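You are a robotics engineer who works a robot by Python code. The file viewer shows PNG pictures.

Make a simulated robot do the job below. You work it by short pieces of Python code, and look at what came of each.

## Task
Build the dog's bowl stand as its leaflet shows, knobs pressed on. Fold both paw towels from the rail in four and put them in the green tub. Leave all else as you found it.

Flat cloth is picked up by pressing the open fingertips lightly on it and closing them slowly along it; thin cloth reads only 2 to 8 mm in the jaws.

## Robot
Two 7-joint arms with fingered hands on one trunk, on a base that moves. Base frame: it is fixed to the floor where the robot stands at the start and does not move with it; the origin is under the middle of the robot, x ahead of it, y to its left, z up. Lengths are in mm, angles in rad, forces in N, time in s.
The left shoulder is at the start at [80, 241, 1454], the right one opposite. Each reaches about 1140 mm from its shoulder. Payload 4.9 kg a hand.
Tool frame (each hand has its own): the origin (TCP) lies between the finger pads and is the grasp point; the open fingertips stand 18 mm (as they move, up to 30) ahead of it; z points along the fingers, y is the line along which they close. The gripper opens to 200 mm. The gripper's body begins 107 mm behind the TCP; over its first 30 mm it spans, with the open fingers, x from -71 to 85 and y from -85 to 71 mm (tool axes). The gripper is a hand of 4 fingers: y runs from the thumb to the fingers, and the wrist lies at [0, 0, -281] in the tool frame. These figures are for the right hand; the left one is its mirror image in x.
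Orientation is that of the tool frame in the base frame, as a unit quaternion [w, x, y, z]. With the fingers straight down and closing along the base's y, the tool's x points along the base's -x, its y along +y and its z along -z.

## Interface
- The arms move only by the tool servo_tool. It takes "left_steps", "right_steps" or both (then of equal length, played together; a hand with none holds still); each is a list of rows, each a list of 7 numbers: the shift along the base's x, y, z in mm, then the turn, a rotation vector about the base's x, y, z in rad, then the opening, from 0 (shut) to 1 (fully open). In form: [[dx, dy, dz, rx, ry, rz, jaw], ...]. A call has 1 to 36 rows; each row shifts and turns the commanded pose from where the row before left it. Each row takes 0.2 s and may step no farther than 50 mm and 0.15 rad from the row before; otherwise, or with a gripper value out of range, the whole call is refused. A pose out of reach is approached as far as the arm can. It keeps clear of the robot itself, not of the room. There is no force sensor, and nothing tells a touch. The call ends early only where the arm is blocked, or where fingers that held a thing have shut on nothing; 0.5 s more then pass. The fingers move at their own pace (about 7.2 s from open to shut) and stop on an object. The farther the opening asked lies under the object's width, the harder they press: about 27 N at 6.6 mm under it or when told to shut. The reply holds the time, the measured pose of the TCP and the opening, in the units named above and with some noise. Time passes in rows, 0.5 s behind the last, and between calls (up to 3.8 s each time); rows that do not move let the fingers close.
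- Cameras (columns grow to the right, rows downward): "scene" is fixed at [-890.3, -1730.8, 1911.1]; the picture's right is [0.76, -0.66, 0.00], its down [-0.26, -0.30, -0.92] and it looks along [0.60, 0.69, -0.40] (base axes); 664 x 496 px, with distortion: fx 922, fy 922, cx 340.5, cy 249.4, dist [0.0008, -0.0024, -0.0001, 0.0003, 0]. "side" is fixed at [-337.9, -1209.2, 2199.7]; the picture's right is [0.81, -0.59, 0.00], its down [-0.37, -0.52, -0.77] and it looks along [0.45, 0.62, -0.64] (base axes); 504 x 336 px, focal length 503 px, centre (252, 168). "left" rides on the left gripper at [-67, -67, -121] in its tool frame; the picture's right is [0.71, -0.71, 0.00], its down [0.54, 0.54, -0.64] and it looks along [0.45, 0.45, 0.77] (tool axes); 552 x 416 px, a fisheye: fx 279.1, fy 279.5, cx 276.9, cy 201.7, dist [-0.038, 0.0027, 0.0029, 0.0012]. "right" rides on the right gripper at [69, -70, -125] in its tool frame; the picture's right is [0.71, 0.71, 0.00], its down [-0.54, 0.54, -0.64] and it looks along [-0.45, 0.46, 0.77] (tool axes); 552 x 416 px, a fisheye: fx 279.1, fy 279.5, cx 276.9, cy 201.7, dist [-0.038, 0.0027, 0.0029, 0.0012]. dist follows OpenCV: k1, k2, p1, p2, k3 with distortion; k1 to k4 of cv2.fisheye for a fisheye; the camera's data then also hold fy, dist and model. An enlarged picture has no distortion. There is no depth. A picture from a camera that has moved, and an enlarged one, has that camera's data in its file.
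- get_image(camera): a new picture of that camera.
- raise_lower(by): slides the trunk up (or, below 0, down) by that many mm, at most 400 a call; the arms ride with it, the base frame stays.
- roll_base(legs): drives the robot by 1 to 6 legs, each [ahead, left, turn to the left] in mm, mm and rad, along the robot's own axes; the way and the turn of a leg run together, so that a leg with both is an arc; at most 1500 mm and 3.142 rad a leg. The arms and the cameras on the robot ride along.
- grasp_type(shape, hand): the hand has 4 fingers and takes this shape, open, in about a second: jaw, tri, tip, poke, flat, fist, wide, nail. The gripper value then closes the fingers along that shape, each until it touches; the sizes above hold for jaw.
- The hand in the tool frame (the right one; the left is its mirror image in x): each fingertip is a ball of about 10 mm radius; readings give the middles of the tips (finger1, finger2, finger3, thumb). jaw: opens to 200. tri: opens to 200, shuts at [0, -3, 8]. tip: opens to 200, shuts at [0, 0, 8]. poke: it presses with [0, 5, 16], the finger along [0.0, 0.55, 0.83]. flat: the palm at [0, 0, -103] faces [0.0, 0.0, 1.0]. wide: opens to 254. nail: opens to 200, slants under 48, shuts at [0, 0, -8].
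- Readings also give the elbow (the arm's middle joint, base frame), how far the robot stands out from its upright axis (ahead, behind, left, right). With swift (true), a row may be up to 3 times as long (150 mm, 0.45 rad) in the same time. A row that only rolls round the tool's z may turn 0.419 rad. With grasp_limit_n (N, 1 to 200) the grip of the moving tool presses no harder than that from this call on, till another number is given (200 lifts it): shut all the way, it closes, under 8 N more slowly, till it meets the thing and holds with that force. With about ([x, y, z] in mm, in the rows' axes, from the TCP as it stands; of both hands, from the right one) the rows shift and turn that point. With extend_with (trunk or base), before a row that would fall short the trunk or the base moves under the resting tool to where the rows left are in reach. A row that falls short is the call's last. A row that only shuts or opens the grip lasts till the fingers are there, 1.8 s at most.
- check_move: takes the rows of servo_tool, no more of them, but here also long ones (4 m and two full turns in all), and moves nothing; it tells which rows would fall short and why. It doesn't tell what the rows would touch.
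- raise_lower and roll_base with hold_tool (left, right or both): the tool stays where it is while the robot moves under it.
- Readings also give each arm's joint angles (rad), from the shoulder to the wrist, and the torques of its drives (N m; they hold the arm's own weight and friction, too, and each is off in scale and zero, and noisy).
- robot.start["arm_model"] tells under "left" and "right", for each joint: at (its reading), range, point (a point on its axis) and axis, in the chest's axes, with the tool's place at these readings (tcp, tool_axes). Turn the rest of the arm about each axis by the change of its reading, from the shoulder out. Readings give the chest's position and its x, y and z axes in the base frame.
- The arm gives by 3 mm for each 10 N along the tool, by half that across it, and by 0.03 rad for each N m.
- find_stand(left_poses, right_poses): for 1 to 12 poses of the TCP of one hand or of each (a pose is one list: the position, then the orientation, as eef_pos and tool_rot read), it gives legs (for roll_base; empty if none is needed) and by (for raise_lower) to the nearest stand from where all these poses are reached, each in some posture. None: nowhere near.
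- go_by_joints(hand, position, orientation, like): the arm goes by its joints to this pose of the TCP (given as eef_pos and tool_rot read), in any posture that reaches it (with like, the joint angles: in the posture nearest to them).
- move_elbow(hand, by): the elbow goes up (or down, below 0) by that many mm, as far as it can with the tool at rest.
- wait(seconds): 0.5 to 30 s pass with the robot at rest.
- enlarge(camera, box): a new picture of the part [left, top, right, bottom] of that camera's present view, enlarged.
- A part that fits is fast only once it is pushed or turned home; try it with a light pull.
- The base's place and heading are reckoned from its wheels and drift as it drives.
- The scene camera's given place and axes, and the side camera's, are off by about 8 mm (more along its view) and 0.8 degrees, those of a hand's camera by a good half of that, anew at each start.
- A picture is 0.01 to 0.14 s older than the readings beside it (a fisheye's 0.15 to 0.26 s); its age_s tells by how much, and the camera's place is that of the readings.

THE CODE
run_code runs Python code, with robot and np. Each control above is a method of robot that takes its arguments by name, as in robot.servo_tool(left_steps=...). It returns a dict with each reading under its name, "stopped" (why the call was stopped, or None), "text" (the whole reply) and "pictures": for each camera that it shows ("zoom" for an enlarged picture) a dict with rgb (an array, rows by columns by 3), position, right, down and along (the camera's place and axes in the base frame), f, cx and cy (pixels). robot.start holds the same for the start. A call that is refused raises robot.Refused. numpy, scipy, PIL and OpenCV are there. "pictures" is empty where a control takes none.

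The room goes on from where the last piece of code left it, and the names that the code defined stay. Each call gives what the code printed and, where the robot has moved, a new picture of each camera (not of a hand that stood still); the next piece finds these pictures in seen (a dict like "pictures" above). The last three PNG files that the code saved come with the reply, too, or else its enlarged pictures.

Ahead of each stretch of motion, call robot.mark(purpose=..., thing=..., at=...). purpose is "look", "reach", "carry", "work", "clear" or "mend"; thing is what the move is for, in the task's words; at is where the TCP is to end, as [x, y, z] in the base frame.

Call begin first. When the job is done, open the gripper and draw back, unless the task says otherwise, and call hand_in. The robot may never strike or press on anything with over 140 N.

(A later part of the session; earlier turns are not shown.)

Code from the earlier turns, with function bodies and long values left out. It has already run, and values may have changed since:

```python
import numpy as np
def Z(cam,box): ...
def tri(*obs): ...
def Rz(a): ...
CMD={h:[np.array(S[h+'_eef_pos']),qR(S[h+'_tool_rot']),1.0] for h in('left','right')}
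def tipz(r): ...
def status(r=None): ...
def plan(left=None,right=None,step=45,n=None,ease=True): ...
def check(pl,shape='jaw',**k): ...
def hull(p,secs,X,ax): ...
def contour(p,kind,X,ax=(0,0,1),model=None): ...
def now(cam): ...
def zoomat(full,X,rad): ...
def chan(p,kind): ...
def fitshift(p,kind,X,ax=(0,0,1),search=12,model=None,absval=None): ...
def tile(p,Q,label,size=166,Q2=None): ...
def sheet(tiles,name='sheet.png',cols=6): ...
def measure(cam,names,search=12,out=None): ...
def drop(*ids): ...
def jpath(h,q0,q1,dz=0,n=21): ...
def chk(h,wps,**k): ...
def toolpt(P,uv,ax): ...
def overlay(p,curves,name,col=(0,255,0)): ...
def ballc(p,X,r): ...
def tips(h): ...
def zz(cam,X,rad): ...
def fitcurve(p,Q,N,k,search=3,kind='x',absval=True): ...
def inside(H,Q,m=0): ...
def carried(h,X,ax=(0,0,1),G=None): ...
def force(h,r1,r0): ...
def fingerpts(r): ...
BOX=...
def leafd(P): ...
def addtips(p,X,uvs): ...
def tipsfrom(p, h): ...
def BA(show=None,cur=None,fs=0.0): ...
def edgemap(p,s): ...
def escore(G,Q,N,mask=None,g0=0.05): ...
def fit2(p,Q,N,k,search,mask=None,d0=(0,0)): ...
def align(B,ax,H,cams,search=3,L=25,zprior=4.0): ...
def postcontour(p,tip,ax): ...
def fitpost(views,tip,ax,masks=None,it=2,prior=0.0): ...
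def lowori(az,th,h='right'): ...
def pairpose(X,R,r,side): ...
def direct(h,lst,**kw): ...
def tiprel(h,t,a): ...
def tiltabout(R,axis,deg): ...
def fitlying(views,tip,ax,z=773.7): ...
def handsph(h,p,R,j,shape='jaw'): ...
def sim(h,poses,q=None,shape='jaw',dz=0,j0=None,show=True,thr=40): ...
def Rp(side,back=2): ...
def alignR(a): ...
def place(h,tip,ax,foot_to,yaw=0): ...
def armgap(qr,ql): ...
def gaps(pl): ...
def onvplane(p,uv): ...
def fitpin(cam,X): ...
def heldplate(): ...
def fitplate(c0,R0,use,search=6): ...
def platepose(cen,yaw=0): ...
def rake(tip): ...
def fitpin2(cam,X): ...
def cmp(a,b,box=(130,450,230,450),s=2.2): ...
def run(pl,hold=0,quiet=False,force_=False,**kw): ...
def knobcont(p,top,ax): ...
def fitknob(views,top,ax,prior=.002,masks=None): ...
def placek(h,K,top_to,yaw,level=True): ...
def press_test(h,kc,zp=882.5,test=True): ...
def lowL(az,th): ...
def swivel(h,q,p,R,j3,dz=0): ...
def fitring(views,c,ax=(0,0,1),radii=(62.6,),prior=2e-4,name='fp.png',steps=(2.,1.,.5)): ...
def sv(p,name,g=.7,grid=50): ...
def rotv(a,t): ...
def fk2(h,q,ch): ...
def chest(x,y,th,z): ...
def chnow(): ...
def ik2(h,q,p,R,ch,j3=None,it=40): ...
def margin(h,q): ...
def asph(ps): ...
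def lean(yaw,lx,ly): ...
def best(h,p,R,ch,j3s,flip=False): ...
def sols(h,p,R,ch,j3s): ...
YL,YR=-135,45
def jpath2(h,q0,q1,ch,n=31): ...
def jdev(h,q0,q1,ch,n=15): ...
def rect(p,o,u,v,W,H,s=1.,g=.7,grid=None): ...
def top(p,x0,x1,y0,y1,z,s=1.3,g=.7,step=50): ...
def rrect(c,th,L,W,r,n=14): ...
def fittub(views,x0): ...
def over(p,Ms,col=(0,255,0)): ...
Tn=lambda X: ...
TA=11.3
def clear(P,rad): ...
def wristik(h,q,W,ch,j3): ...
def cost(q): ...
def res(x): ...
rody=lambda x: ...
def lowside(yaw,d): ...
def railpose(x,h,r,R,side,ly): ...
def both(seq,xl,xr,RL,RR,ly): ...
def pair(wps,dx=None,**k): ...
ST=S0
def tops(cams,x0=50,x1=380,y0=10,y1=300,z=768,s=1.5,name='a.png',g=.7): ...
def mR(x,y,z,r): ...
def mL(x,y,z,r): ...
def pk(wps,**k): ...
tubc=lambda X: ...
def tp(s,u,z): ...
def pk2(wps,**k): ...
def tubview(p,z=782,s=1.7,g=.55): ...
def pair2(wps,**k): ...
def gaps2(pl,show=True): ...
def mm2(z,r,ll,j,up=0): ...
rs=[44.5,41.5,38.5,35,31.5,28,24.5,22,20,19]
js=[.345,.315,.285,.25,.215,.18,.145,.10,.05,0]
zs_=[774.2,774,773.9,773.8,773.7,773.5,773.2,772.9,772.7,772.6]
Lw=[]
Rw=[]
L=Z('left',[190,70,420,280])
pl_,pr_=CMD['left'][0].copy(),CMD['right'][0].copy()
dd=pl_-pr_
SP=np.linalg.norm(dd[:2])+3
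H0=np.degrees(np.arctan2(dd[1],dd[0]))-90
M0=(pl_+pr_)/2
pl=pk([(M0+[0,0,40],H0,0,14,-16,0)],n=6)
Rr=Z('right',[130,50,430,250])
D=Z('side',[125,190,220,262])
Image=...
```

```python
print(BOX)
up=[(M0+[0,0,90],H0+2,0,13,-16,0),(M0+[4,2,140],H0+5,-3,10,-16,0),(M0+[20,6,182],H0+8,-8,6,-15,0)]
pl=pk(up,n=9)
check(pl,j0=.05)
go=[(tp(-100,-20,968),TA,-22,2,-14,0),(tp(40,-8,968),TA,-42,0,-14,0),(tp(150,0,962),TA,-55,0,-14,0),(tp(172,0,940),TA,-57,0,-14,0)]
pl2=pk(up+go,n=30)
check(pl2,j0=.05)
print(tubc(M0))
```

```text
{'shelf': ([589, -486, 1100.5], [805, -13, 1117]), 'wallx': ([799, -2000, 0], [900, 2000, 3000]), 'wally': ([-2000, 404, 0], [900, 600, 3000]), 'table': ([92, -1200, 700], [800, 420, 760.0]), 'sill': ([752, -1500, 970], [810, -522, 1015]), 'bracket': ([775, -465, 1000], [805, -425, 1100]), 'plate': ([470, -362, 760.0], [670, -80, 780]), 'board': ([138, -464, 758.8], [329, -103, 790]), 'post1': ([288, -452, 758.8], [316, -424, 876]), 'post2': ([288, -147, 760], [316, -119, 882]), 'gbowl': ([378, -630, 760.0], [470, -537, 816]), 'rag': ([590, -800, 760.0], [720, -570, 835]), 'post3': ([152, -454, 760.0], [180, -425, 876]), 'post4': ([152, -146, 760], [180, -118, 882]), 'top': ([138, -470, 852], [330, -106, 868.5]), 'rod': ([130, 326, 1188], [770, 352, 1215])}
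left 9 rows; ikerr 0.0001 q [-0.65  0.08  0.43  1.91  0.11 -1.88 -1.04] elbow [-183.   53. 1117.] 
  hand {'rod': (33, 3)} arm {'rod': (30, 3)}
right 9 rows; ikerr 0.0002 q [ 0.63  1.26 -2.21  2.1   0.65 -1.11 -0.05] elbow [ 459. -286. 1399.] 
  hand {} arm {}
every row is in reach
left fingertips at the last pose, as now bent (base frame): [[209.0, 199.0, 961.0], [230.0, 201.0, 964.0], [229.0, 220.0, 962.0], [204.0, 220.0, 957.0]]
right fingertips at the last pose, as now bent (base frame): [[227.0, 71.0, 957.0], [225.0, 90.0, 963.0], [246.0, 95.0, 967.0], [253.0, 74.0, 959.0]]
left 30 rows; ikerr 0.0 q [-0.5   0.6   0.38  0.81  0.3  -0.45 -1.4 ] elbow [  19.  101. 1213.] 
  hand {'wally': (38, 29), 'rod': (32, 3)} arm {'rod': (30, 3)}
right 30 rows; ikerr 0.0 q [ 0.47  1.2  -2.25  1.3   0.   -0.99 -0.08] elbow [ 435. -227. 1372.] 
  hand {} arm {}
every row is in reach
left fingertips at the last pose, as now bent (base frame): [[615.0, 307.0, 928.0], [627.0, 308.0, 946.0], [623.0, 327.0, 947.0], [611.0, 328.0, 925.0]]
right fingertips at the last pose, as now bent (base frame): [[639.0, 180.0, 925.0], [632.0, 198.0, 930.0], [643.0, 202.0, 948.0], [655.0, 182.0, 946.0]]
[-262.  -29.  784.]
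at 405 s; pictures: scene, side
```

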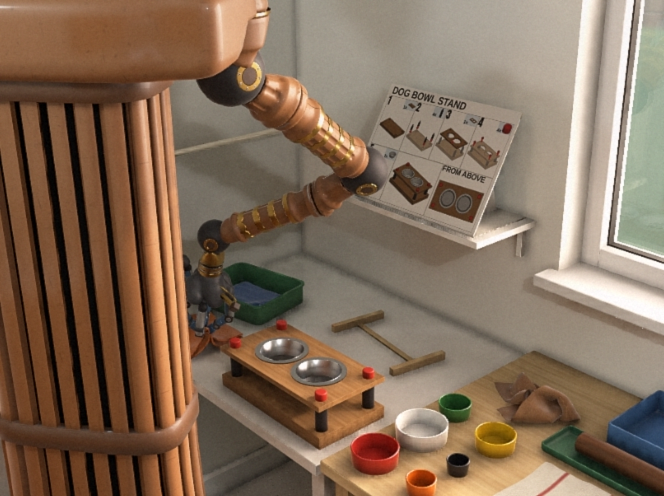

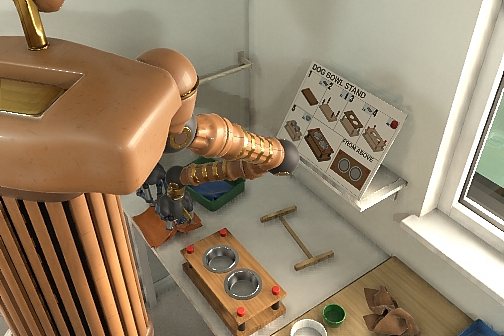

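```python
up=[(M0+[0,0,90],H0+2,0,10,-16,0),(M0+[4,2,140],H0+5,-4,5,-16,0),(M0+[22,6,182],H0+8,-10,2,-15,0)]
go=[(tp(-100,-18,972),TA,-24,0,-14,0),(tp(40,-8,972),TA,-42,0,-14,0),(tp(150,-2,966),TA,-54,0,-14,0),(tp(174,0,958),TA,-57,0,-14,0)]
pl=pk(up+go,n=30)
check(pl,j0=.05); gaps(pl)
robot.mark(purpose='carry',thing='orange paw towel',at=list(map(float,tp(174,0,958))))
r=run(pl)
a=Z('side',[165,120,290,215]); b=Z('scene',[180,205,370,345]); sv(a,'/tmp/a.png'); sv(b,'/tmp/b.png')
```

```text
left 30 rows; ikerr 0.0 q [-0.51  0.59  0.39  0.87  0.26 -0.5  -1.36] elbow [  17.   97. 1210.] 
  hand {'wally': (38, 29)} arm {'rod': (39, 24)}
right 30 rows; ikerr 0.0003 q [ 0.49  1.23 -2.25  1.34  0.02 -1.   -0.09] elbow [ 442. -231. 1386.] 
  hand {} arm {}
every row is in reach
left fingertips at the last pose, as now bent (base frame): [[617.0, 307.0, 946.0], [628.0, 308.0, 964.0], [625.0, 328.0, 965.0], [613.0, 329.0, 943.0]]
right fingertips at the last pose, as now bent (base frame): [[642.0, 181.0, 943.0], [635.0, 199.0, 948.0], [646.0, 202.0, 966.0], [657.0, 182.0, 964.0]]
arm gap [24, 22, 21, 19, 18, 16, 15, 14, 14, 14, 13, 13, 13, 13, 12, 12, 12, 12, 12, 12, 12, 12, 12, 12, 12, 12, 12, 12, 12, 12]
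t 411.7 stopped: None
left [618.1, 316.5, 956.6] err [ 1.4  0.9 -1.4] [ 0.002  0.003 -0.001] w 20.8 elbow [18.0, 93.0, 1210.0] q [-0.52  0.59  0.41  0.88  0.26 -0.5  -1.38]
right [643.2, 190.2, 956.8] err [ 1.3  0.9 -1.2] [-0.002  0.003  0.007] w 22.0 elbow [443.0, -242.0, 1377.0] q [ 0.51  1.2  -2.21  1.35 -0.   -1.   -0.13]
chest [-160.2, -201.1, 1559.8] base [-167.4, -203.5, 0.677]
at 412 s; pictures: scene, right, left, side, a.png, b.png
```

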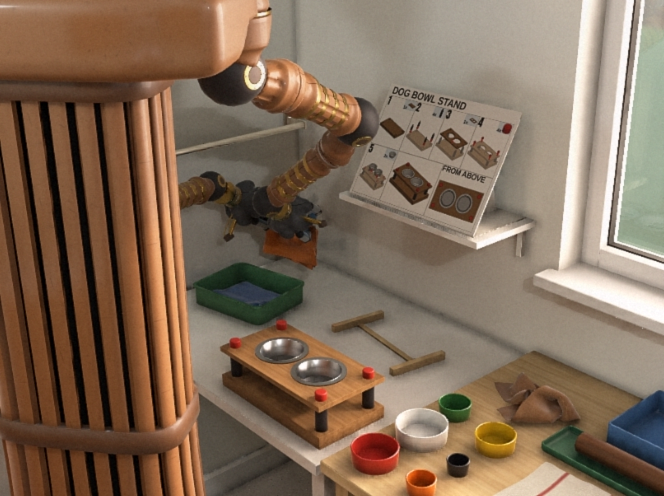

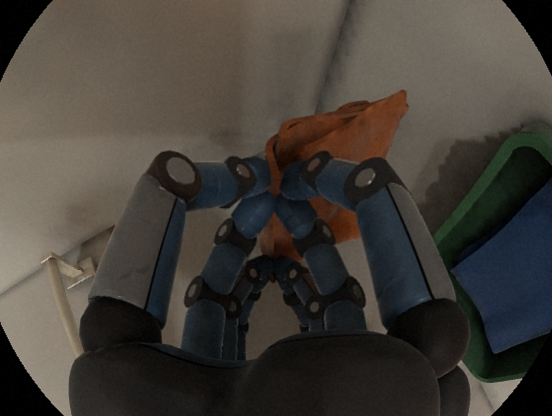

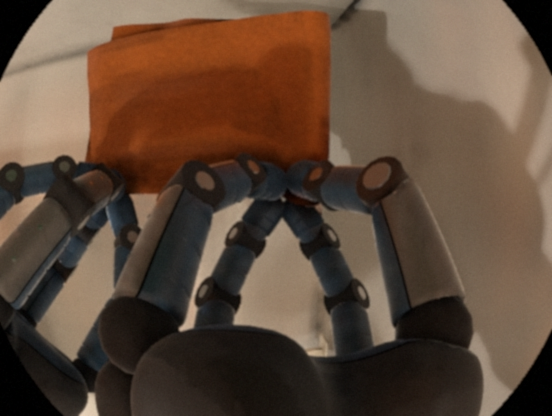

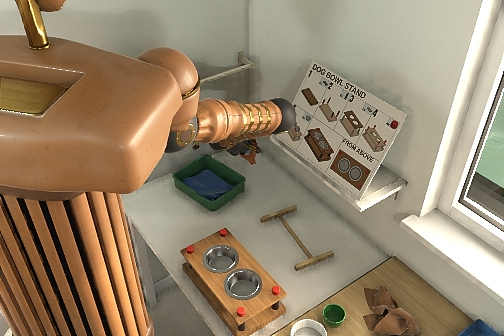

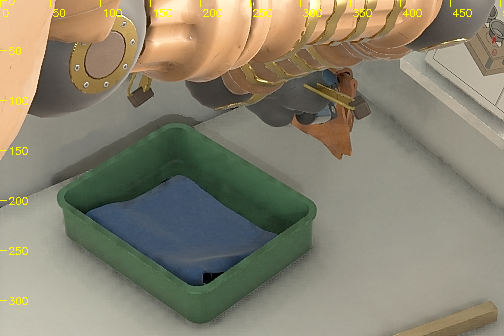

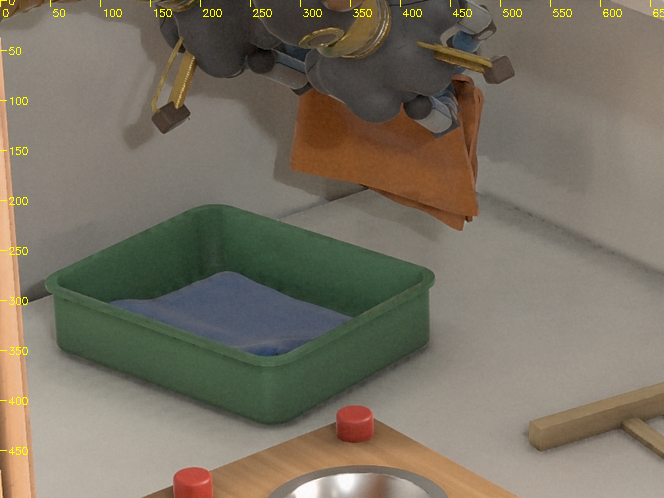

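```python
L=now('left'); R=now('right')
zl=Z('left',[60,0,380,240]); zr=Z('right',[240,70,440,270]); sv(zl,'/tmp/zl.png',.55); sv(zr,'/tmp/zr.png',.5)
b2=Z('scene',[250,215,340,283]); sv(b2,'/tmp/b2.png',.6)
```

```text
at 412 s; pictures: zl.png, zr.png, b2.png
```

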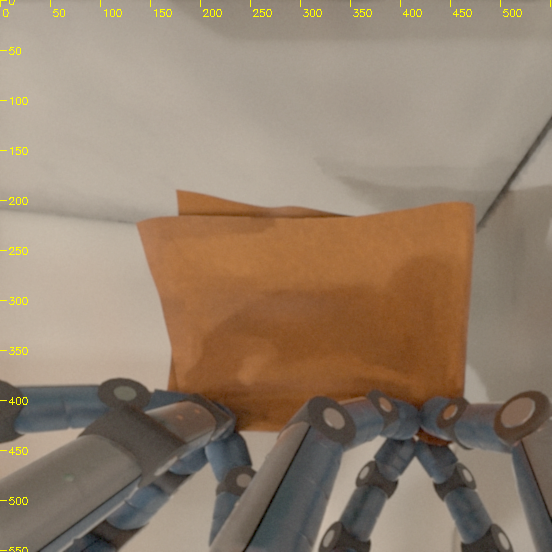

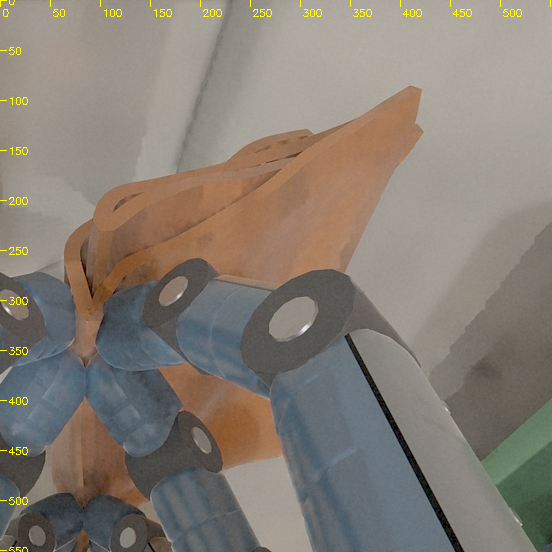

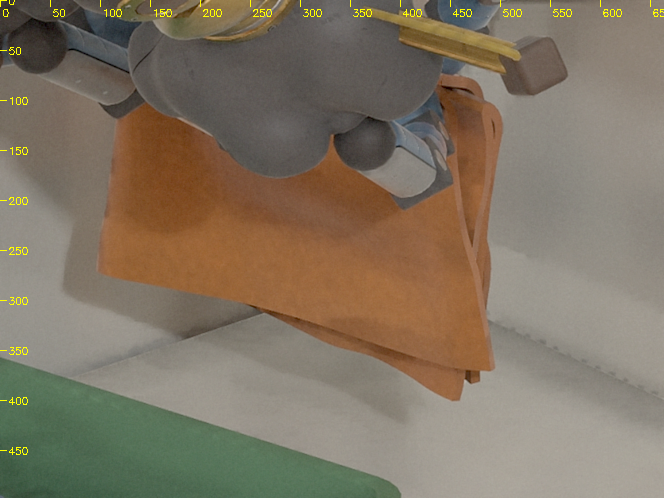

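```python
for n,o in dict(nearL=[(b2,(99,271)),(zl,(473,204))], nearR1=[(b2,(493,369)),(zl,(138,223)),(zr,(417,88))], nearR2=[(b2,(460,400)),(zl,(178,190)),(zr,(422,130))], far=[(b2,(478,381)),(zr,(310,131))]).items():
    X,e=tri(*o); print(n,tubc(X),e)
print(tubc(ST['left_eef_pos']),tubc(ST['right_eef_pos']))
```

```text
nearL [167.  92. 834.] [0.5, 0.5]
nearR1 [ 186. -100.  833.] [0.5, 0.3, 0.2]
nearR2 [189. -78. 812.] [0.9, 0.6, 1.0]
far [248. -39. 790.] [1.7, 1.7]
[176.  65. 957.] [175. -64. 957.]
at 412 s; pictures: none, as the robot has not moved
```

```python
s2=Z('side',[228,128,270,168]); sv(s2,'/tmp/s2.png',.7)
zr2=Z('right',[300,80,420,170]); sv(zr2,'/tmp/zr2.png',.5)
b3=Z('scene',[290,220,330,275]); sv(b3,'/tmp/b3.png',.6)
```

```text
at 412 s; pictures: s2.png, zr2.png, b3.png
```

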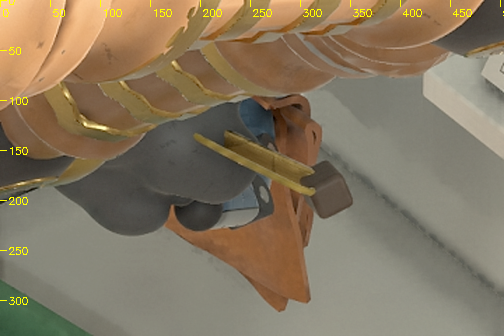

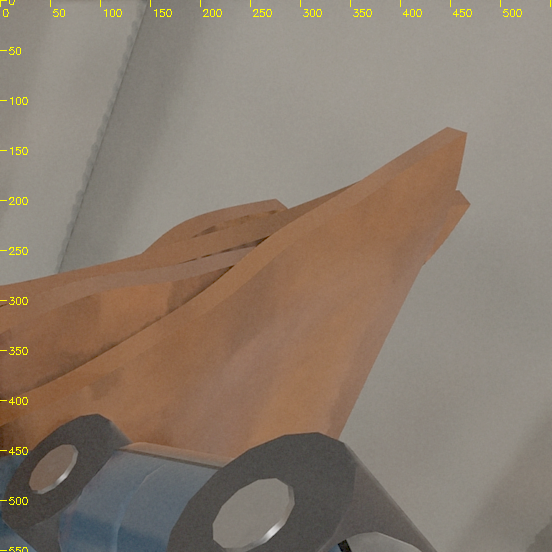

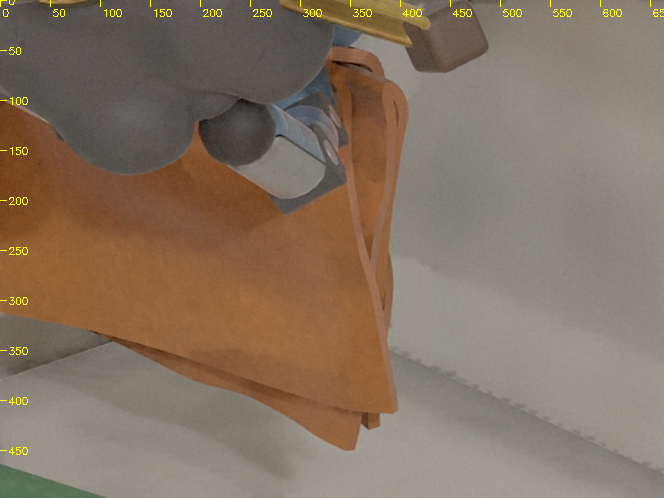

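```python
IN=[(tp(172,1,928),TA,-57,0,-14,0),(tp(156,3,907),TA,-57,0,-14,0),(tp(105,6,895),TA,-54,1,-14,0),(tp(50,8,879),TA,-50,1,-14,0),(tp(0,8,863),TA,-47,1,-14,0),(tp(-50,8,854),TA,-46,1,-14,0)]
pl=pk(IN,n=22)
check(pl,j0=.05); gaps(pl)
print([k for k in BOX])
```

```text
left 22 rows; ikerr 0.0001 q [-0.62  0.11  0.42  1.42  0.28 -0.76 -1.22] elbow [-172.   57. 1119.] 
  hand {'wally': (37, 1), 'tub': (19, 21)} arm {'rod': (58, 0)}
right 22 rows; ikerr 0.0003 q [ 0.52  0.98 -2.25  1.56 -0.04 -1.23 -0.1 ] elbow [ 393. -251. 1288.] 
  hand {'tub': (14, 21)} arm {}
every row is in reach
left fingertips at the last pose, as now bent (base frame): [[395.0, 272.0, 845.0], [408.0, 275.0, 857.0], [406.0, 291.0, 858.0], [390.0, 291.0, 842.0]]
right fingertips at the last pose, as now bent (base frame): [[419.0, 148.0, 842.0], [414.0, 163.0, 846.0], [427.0, 165.0, 859.0], [435.0, 148.0, 856.0]]
arm gap [12, 12, 12, 12, 12, 12, 12, 12, 12, 12, 12, 12, 12, 12, 12, 12, 12, 12, 12, 12, 12, 12]
['shelf', 'wallx', 'wally', 'table', 'sill', 'bracket', 'plate', 'board', 'post1', 'post2', 'gbowl', 'rag', 'post3', 'post4', 'top', 'rod']
at 412 s; pictures: scene, side
```

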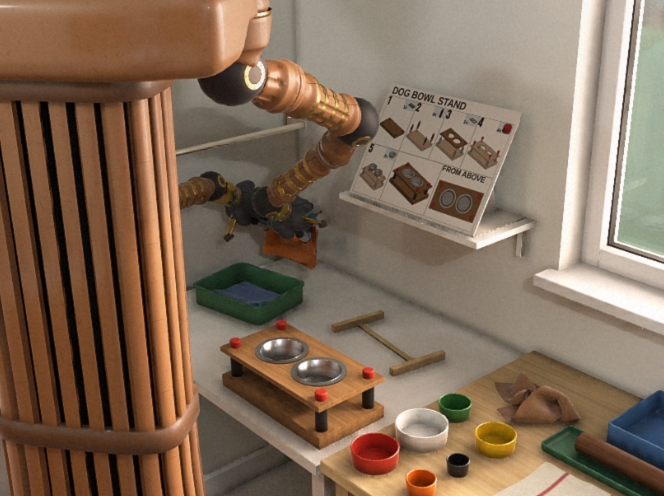

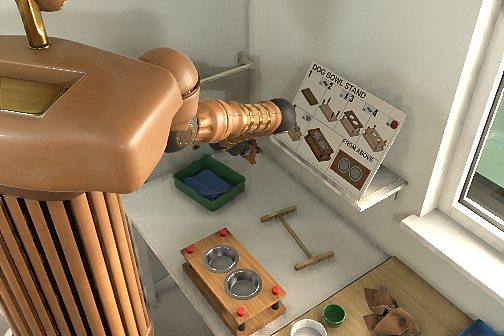

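```python
robot.mark(purpose='carry',thing='orange paw towel into the green tub',at=list(map(float,tp(-50,8,854))))
r=run(pl)
a=Z('side',[165,130,270,215]); b=Z('scene',[180,215,330,340]); sv(a,'/tmp/a.png'); sv(b,'/tmp/b.png')
```

```text
t 417.2 stopped: None
left [395.9, 281.0, 853.4] err [ 0.4  1.5 -0.6] [ 0.004 -0.001  0.002] w 20.5 elbow [-170.0, 56.0, 1120.0] q [-0.6   0.11  0.41  1.4   0.28 -0.74 -1.22]
right [420.9, 155.3, 853.4] err [ 0.2  2.  -0.6] [0.006 0.    0.008] w 20.1 elbow [395.0, -245.0, 1296.0] q [ 0.49  1.   -2.27  1.55 -0.03 -1.22 -0.06]
chest [-162.9, -201.3, 1559.8] base [-167.4, -203.5, 0.677]
at 417 s; pictures: scene, right, left, side, a.png, b.png
```

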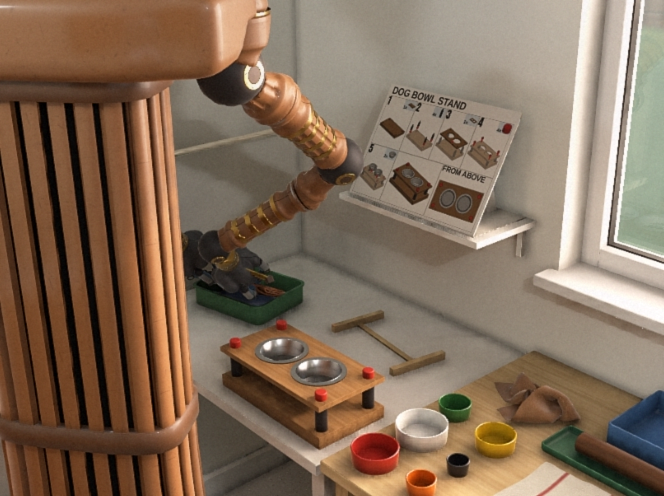

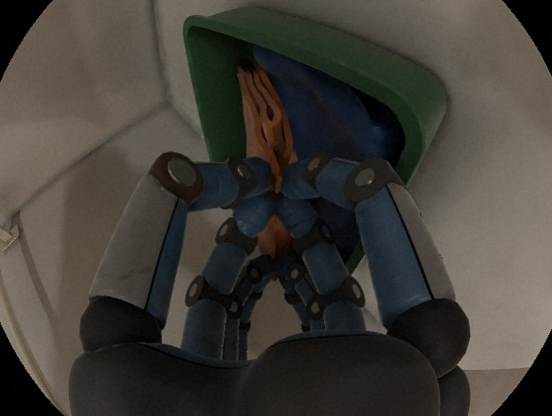

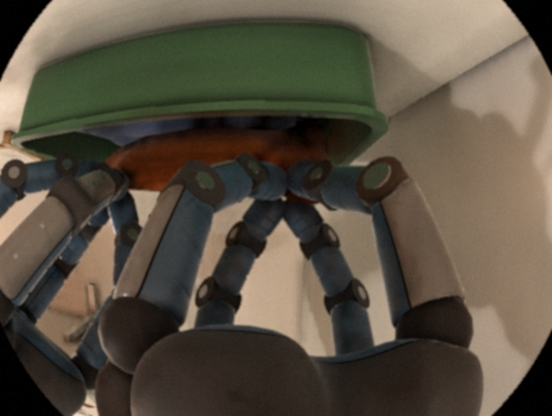

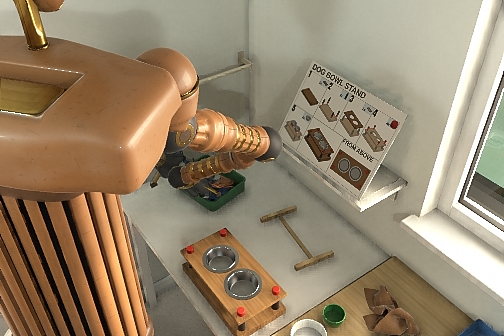

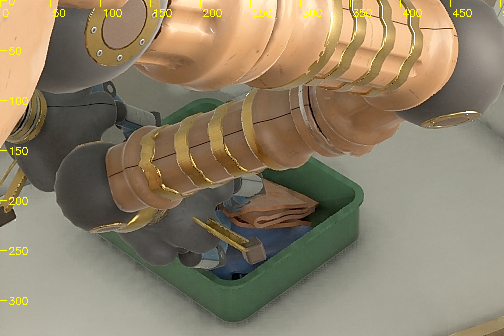

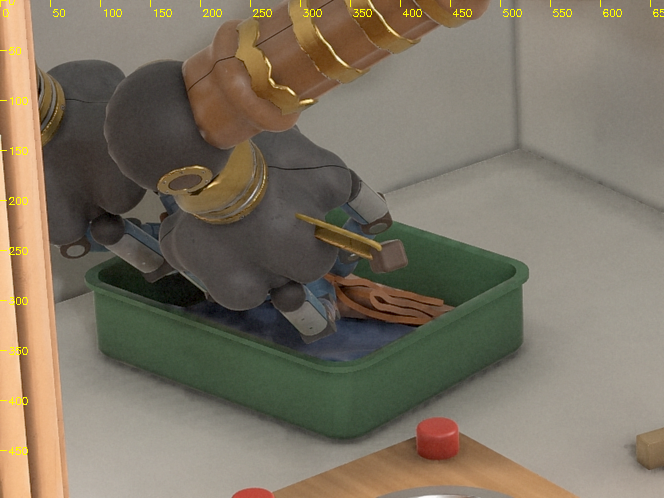

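```python
zr=Z('right',[205,30,345,190]); sv(zr,'/tmp/zr.png',.45)
b3=Z('scene',[245,272,300,310]); sv(b3,'/tmp/b3.png',.55)
s2=Z('side',[203,165,243,200]); sv(s2,'/tmp/s2.png',.6)
```

```text
at 417 s; pictures: zr.png, b3.png, s2.png
```

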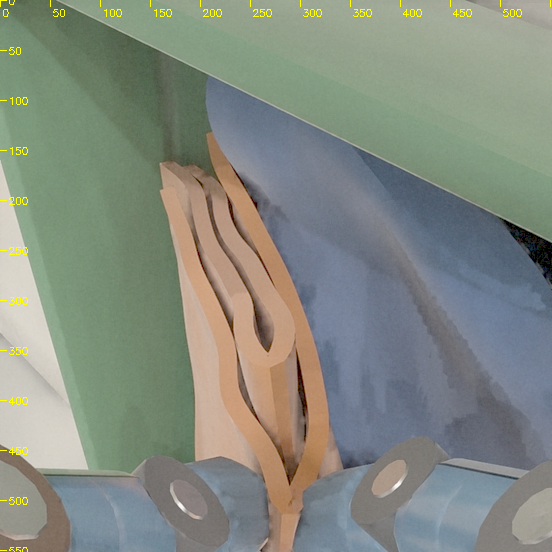

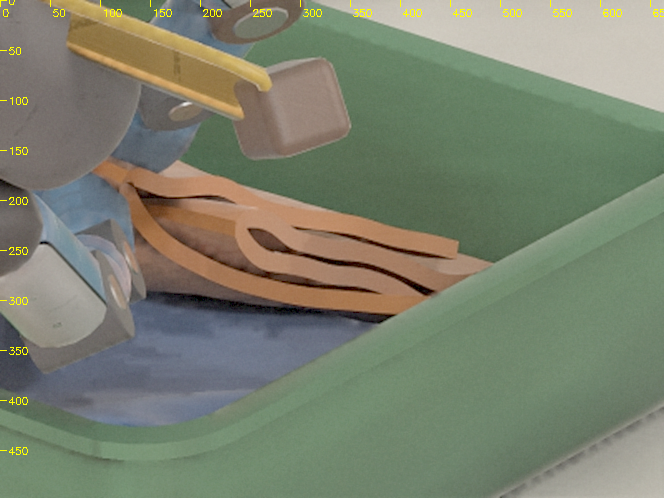

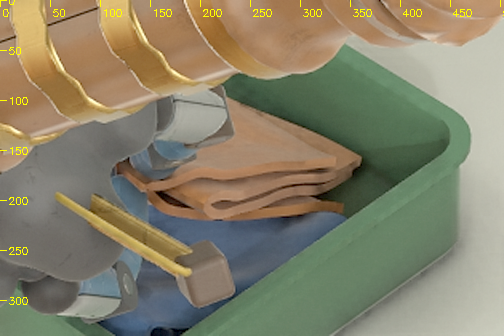

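```python
for n,o in dict(top=[(s2,(334,162)),(b3,(458,248)),(zr,(165,190))], in_up=[(s2,(360,160)),(zr,(165,164))], in_low=[(s2,(352,172)),(zr,(192,170))], bottom=[(s2,(343,208)),(zr,(212,133))], inridge=[(s2,(206,207)),(b3,(237,228)),(zr,(268,364))], outridge=[(s2,(148,188)),(b3,(128,180)),(zr,(290,505))]).items():
    X,e=tri(*o); print(n,tubc(X),e)
```

```text
top [ 64. -71. 789.] [0.3, 0.4, 0.4]
in_up [ 86. -65. 773.] [0.2, 0.2]
in_low [ 86. -59. 762.] [0.2, 0.2]
bottom [ 51. -88. 781.] [0.3, 0.3]
inridge [-29. -88. 835.] [0.7, 0.9, 1.5]
outridge [-49. -73. 849.] [0.5, 0.8, 0.5]
at 417 s; pictures: none, as the robot has not moved
```

```python
def HL(s,u,z,lx,ly,j=0): return (tp(s,u,z),Rz(TA)@rotv([0,1,0],np.radians(lx))@lean(YL,0,ly),j)
def HR(s,u,z,lx,ly,j=0): return (tp(s,u,z),Rz(TA)@rotv([0,1,0],np.radians(lx))@lean(YR,0,ly),j)
Lw=[HL(-22,72,880,-44,1),HL(16,72,901,-42,1),HL(50,72,910,-40,0),HL(72,72,911,-39,0)]
Rw=[HR(-20,-56,880,-38,-14),HR(20,-56,902,-27,-15),HR(56,-56,911,-17,-16),HR(80,-56,912,-10,-16)]
pl=plan(left=Lw,right=Rw,n=10)
check(pl,j0=.1); gaps(pl)
```

```text
left 10 rows; ikerr 0.0003 q [-0.55  0.46  0.41  1.14  0.05 -0.92 -1.16] elbow [ -29.   80. 1176.] 
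  hand {'tub': (25, 0)} arm {'rod': (42, 9)}
right 10 rows; ikerr 0.0002 q [ 0.48  1.35 -2.22  1.26  1.36 -0.59 -0.9 ] elbow [ 461. -225. 1441.] 
  hand {'tub': (23, 0)} arm {}
every row is in reach
left fingertips at the last pose, as now bent (base frame): [[513.0, 296.0, 901.0], [527.0, 298.0, 913.0], [526.0, 315.0, 914.0], [508.0, 315.0, 899.0]]
right fingertips at the last pose, as now bent (base frame): [[539.0, 172.0, 903.0], [538.0, 188.0, 909.0], [555.0, 190.0, 911.0], [561.0, 175.0, 905.0]]
arm gap [12, 12, 14, 17, 19, 22, 23, 25, 26, 27]
at 417 s; pictures: scene, side
```

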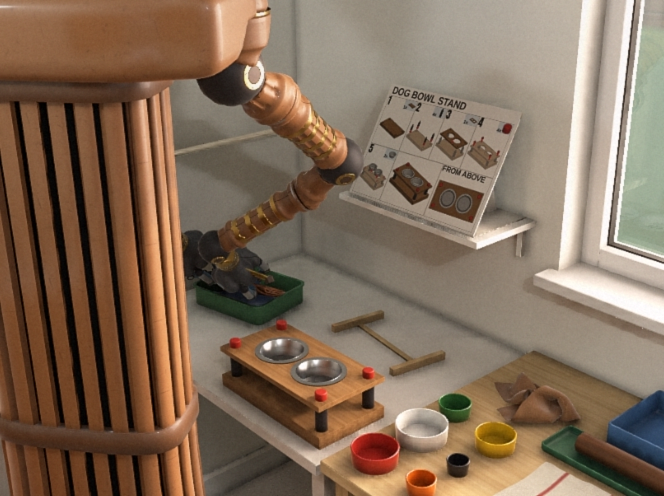

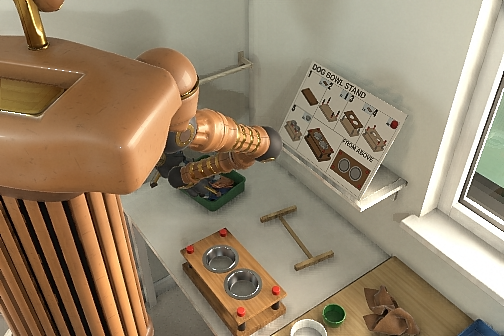

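```python
robot.mark(purpose='mend',thing='orange paw towel: even up the slipped inner layer',at=list(map(float,tp(80,-56,912))))
r=run(pl)
zr=Z('right',[190,30,370,230]); sv(zr,'/tmp/zr.png',.45)
b3=Z('scene',[225,225,320,310]); sv(b3,'/tmp/b3.png',.55)
s2=Z('side',[185,135,255,205]); sv(s2,'/tmp/s2.png',.6)
```

```text
t 419.8 stopped: None
left [515.6, 303.9, 909.9] err [ 0.4  0.8 -1.1] [ 0.004 -0.    -0.005] w 20.5 elbow [-28.0, 75.0, 1176.0] q [-0.57  0.46  0.44  1.14  0.05 -0.91 -1.18]
right [548.4, 181.0, 911.2] err [ 0.3  1.9 -0.8] [0.005 0.005 0.001] w 20.1 elbow [461.0, -240.0, 1425.0] q [ 0.52  1.31 -2.15  1.26  1.3  -0.63 -0.92]
chest [-160.9, -201.2, 1560.7] base [-167.4, -203.5, 0.677]
at 420 s; pictures: scene, right, left, side, zr.png, b3.png, s2.png
```

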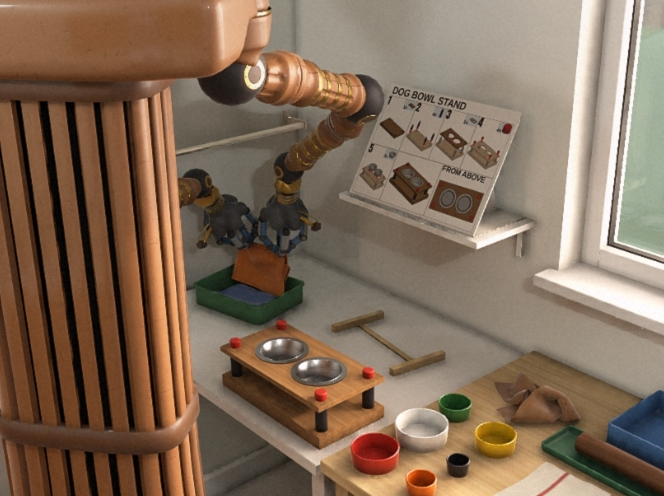

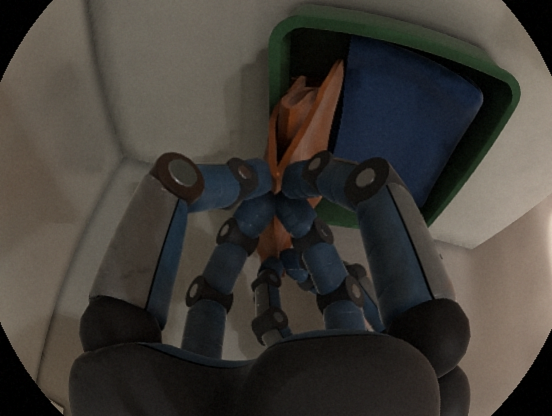

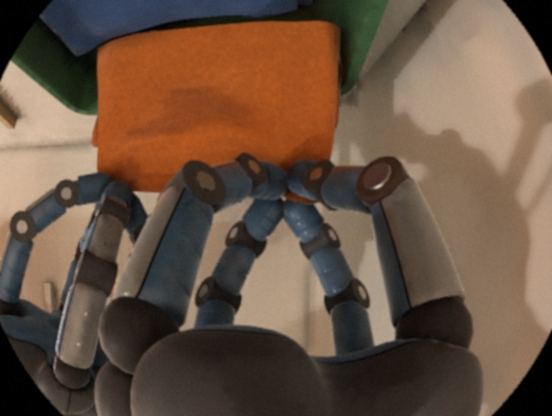

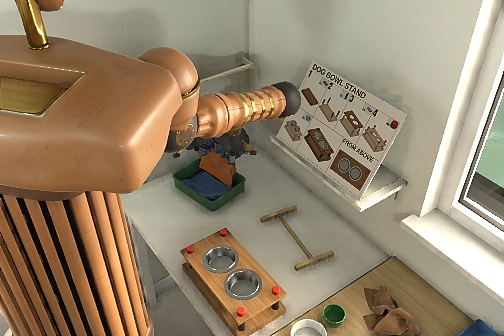

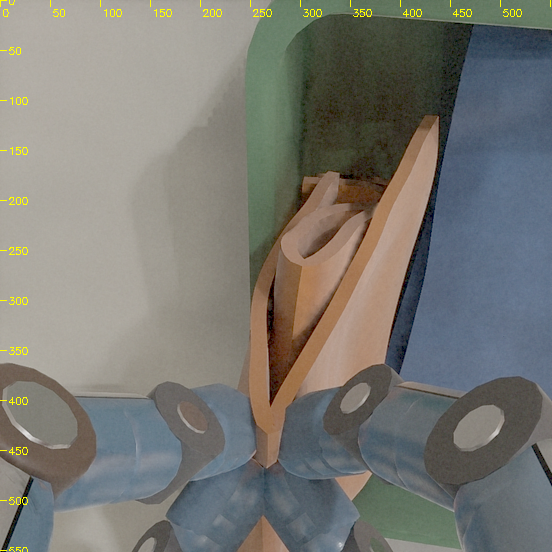

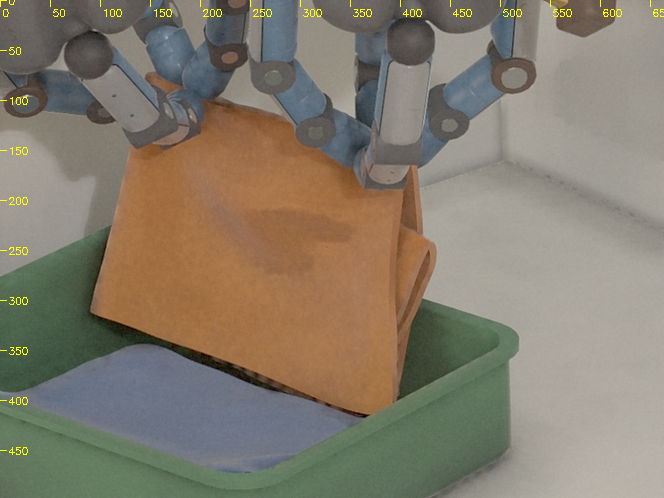

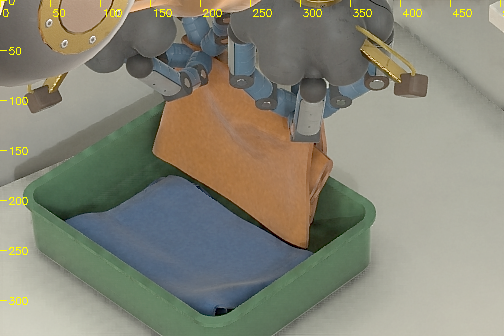

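```python
for n,o in dict(inridge=[(s2,(331,163)),(b3,(432,245)),(zr,(297,262))], nearout=[(s2,(306,247)),(zr,(432,118))], nearleft=[(s2,(153,152)),(b3,(91,313))]).items():
    X,e=tri(*o); print(n,tubc(X),e)
zr2=Z('right',[265,50,355,150]); sv(zr2,'/tmp/zr2.png',.4)
b4=Z('scene',[262,240,302,292]); sv(b4,'/tmp/b4.png',.55)
zl=Z('left',[70,0,390,240]); sv(zl,'/tmp/zl.png',.55)
```

```text
inridge [ 80. -86. 861.] [1.7, 0.4, 1.4]
nearout [ 47. -85. 783.] [0.1, 0.1]
nearleft [ 41. 107. 789.] [0.1, 0.1]
at 420 s; pictures: zr2.png, b4.png, zl.png
```

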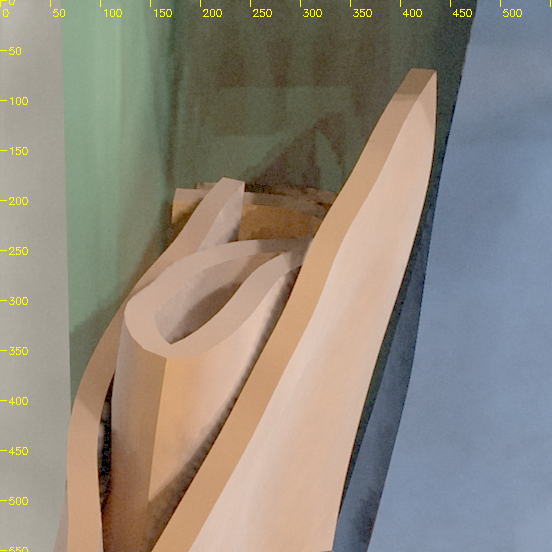

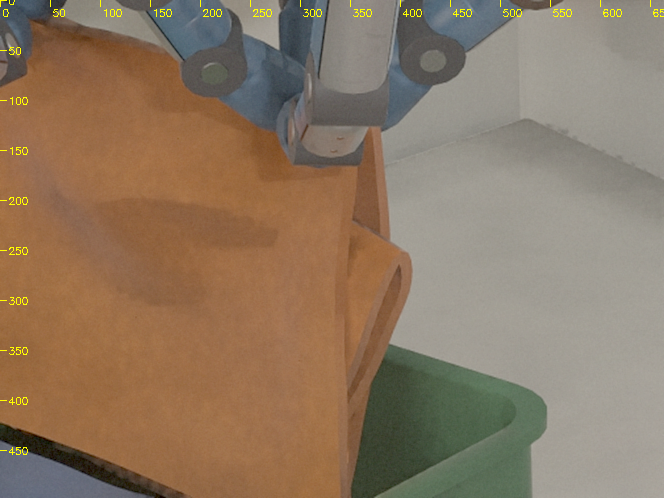

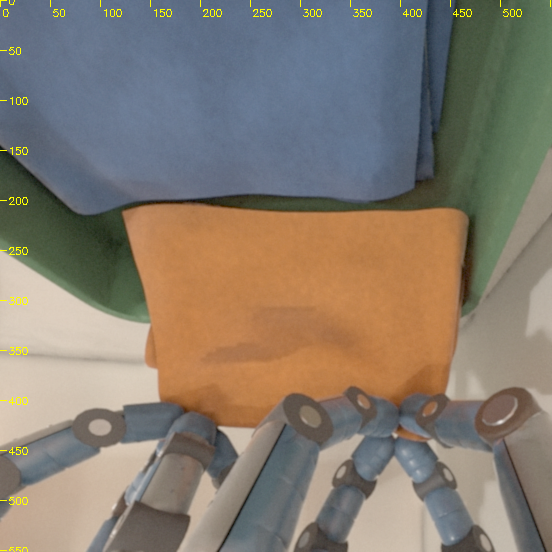

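```python
Rw=[HR(80,-56,910,-10,-16,.125),HR(80,-58,905,-10,-16,.15),HR(80,-64,899,-10,-16,.18),HR(80,-74,894,-10,-16,.21),HR(80,-86,891,-10,-16,.235),HR(80,-97,890,-10,-16,.26),HR(80,-103,890,-10,-16,.285)]
pl=direct('right',Rw)
check(pl,j0=.1); gaps2(pl)
robot.mark(purpose='mend',thing='orange paw towel: take the inner layer again',at=list(map(float,tp(80,-103,890))))
r=run(pl)
zr=Z('right',[190,60,380,260]); sv(zr,'/tmp/zr.png',.45)
b3=Z('scene',[245,232,310,300]); sv(b3,'/tmp/b3.png',.55)
s2=Z('side',[200,145,255,200]); sv(s2,'/tmp/s2.png',.6)
```

```text
right 7 rows; ikerr 0.0002 q [ 0.61  1.29 -2.18  1.3   1.25 -0.61 -0.94] elbow [ 465. -277. 1413.] 
  hand {} arm {'shelf': (60, 6)}
every row is in reach
right fingertips at the last pose, as now bent (base frame): [[548.0, 126.0, 880.0], [548.0, 141.0, 886.0], [564.0, 143.0, 890.0], [571.0, 128.0, 884.0]]
gap [39, 37, 39, 46, 55, 64, 69]
t 422.5 stopped: None
left [516.0, 304.0, 909.8] err [ 0.8  0.9 -1.2] [ 0.005  0.001 -0.005] w 20.5 elbow [-28.0, 76.0, 1176.0] q [-0.57  0.46  0.44  1.14  0.05 -0.91 -1.18]
right [556.9, 134.5, 889.0] err [-0.4  1.5 -1. ] [0.005 0.005 0.001] w 56.4 elbow [465.0, -274.0, 1417.0] q [ 0.6   1.3  -2.2   1.3   1.26 -0.59 -0.93]
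chest [-160.6, -201.4, 1560.3] base [-167.4, -203.5, 0.677]
at 422 s; pictures: scene, right, side, zr.png, b3.png, s2.png
```

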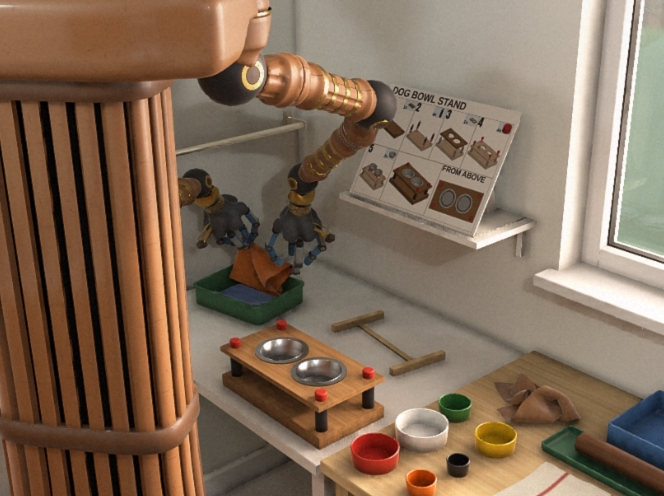

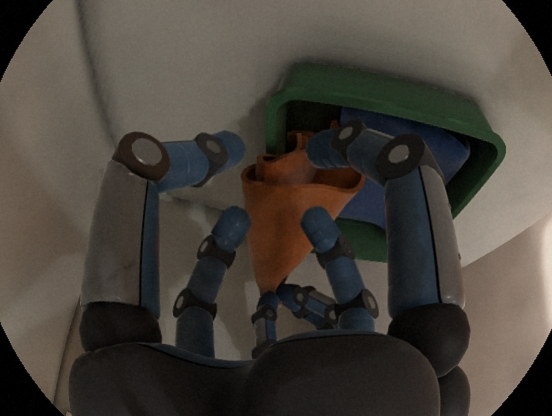

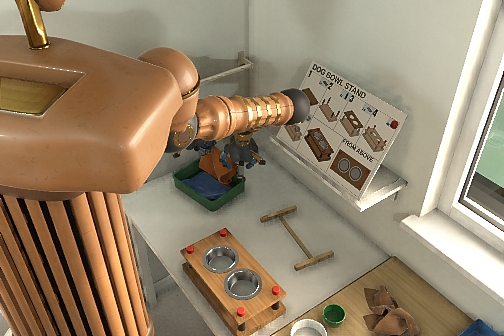

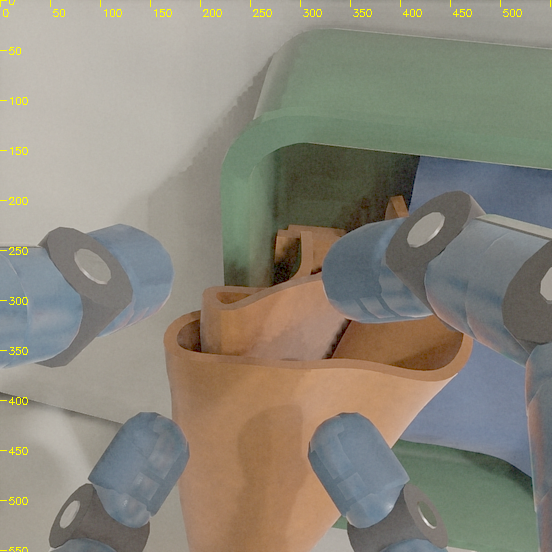

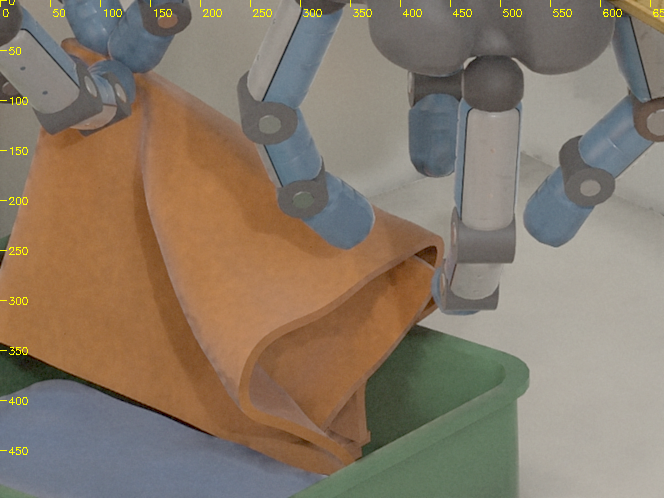

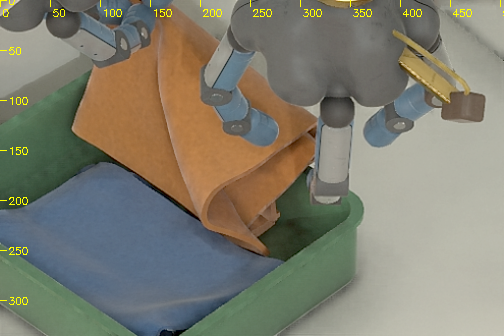

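```python
zr2=Z('right',[235,105,375,215]); sv(zr2,'/tmp/zr2.png',.4)
b4=Z('scene',[262,250,298,284]); sv(b4,'/tmp/b4.png',.55)
zl=Z('left',[50,0,390,240]); sv(zl,'/tmp/zl.png',.55)
```

```text
at 422 s; pictures: zr2.png, b4.png, zl.png
```

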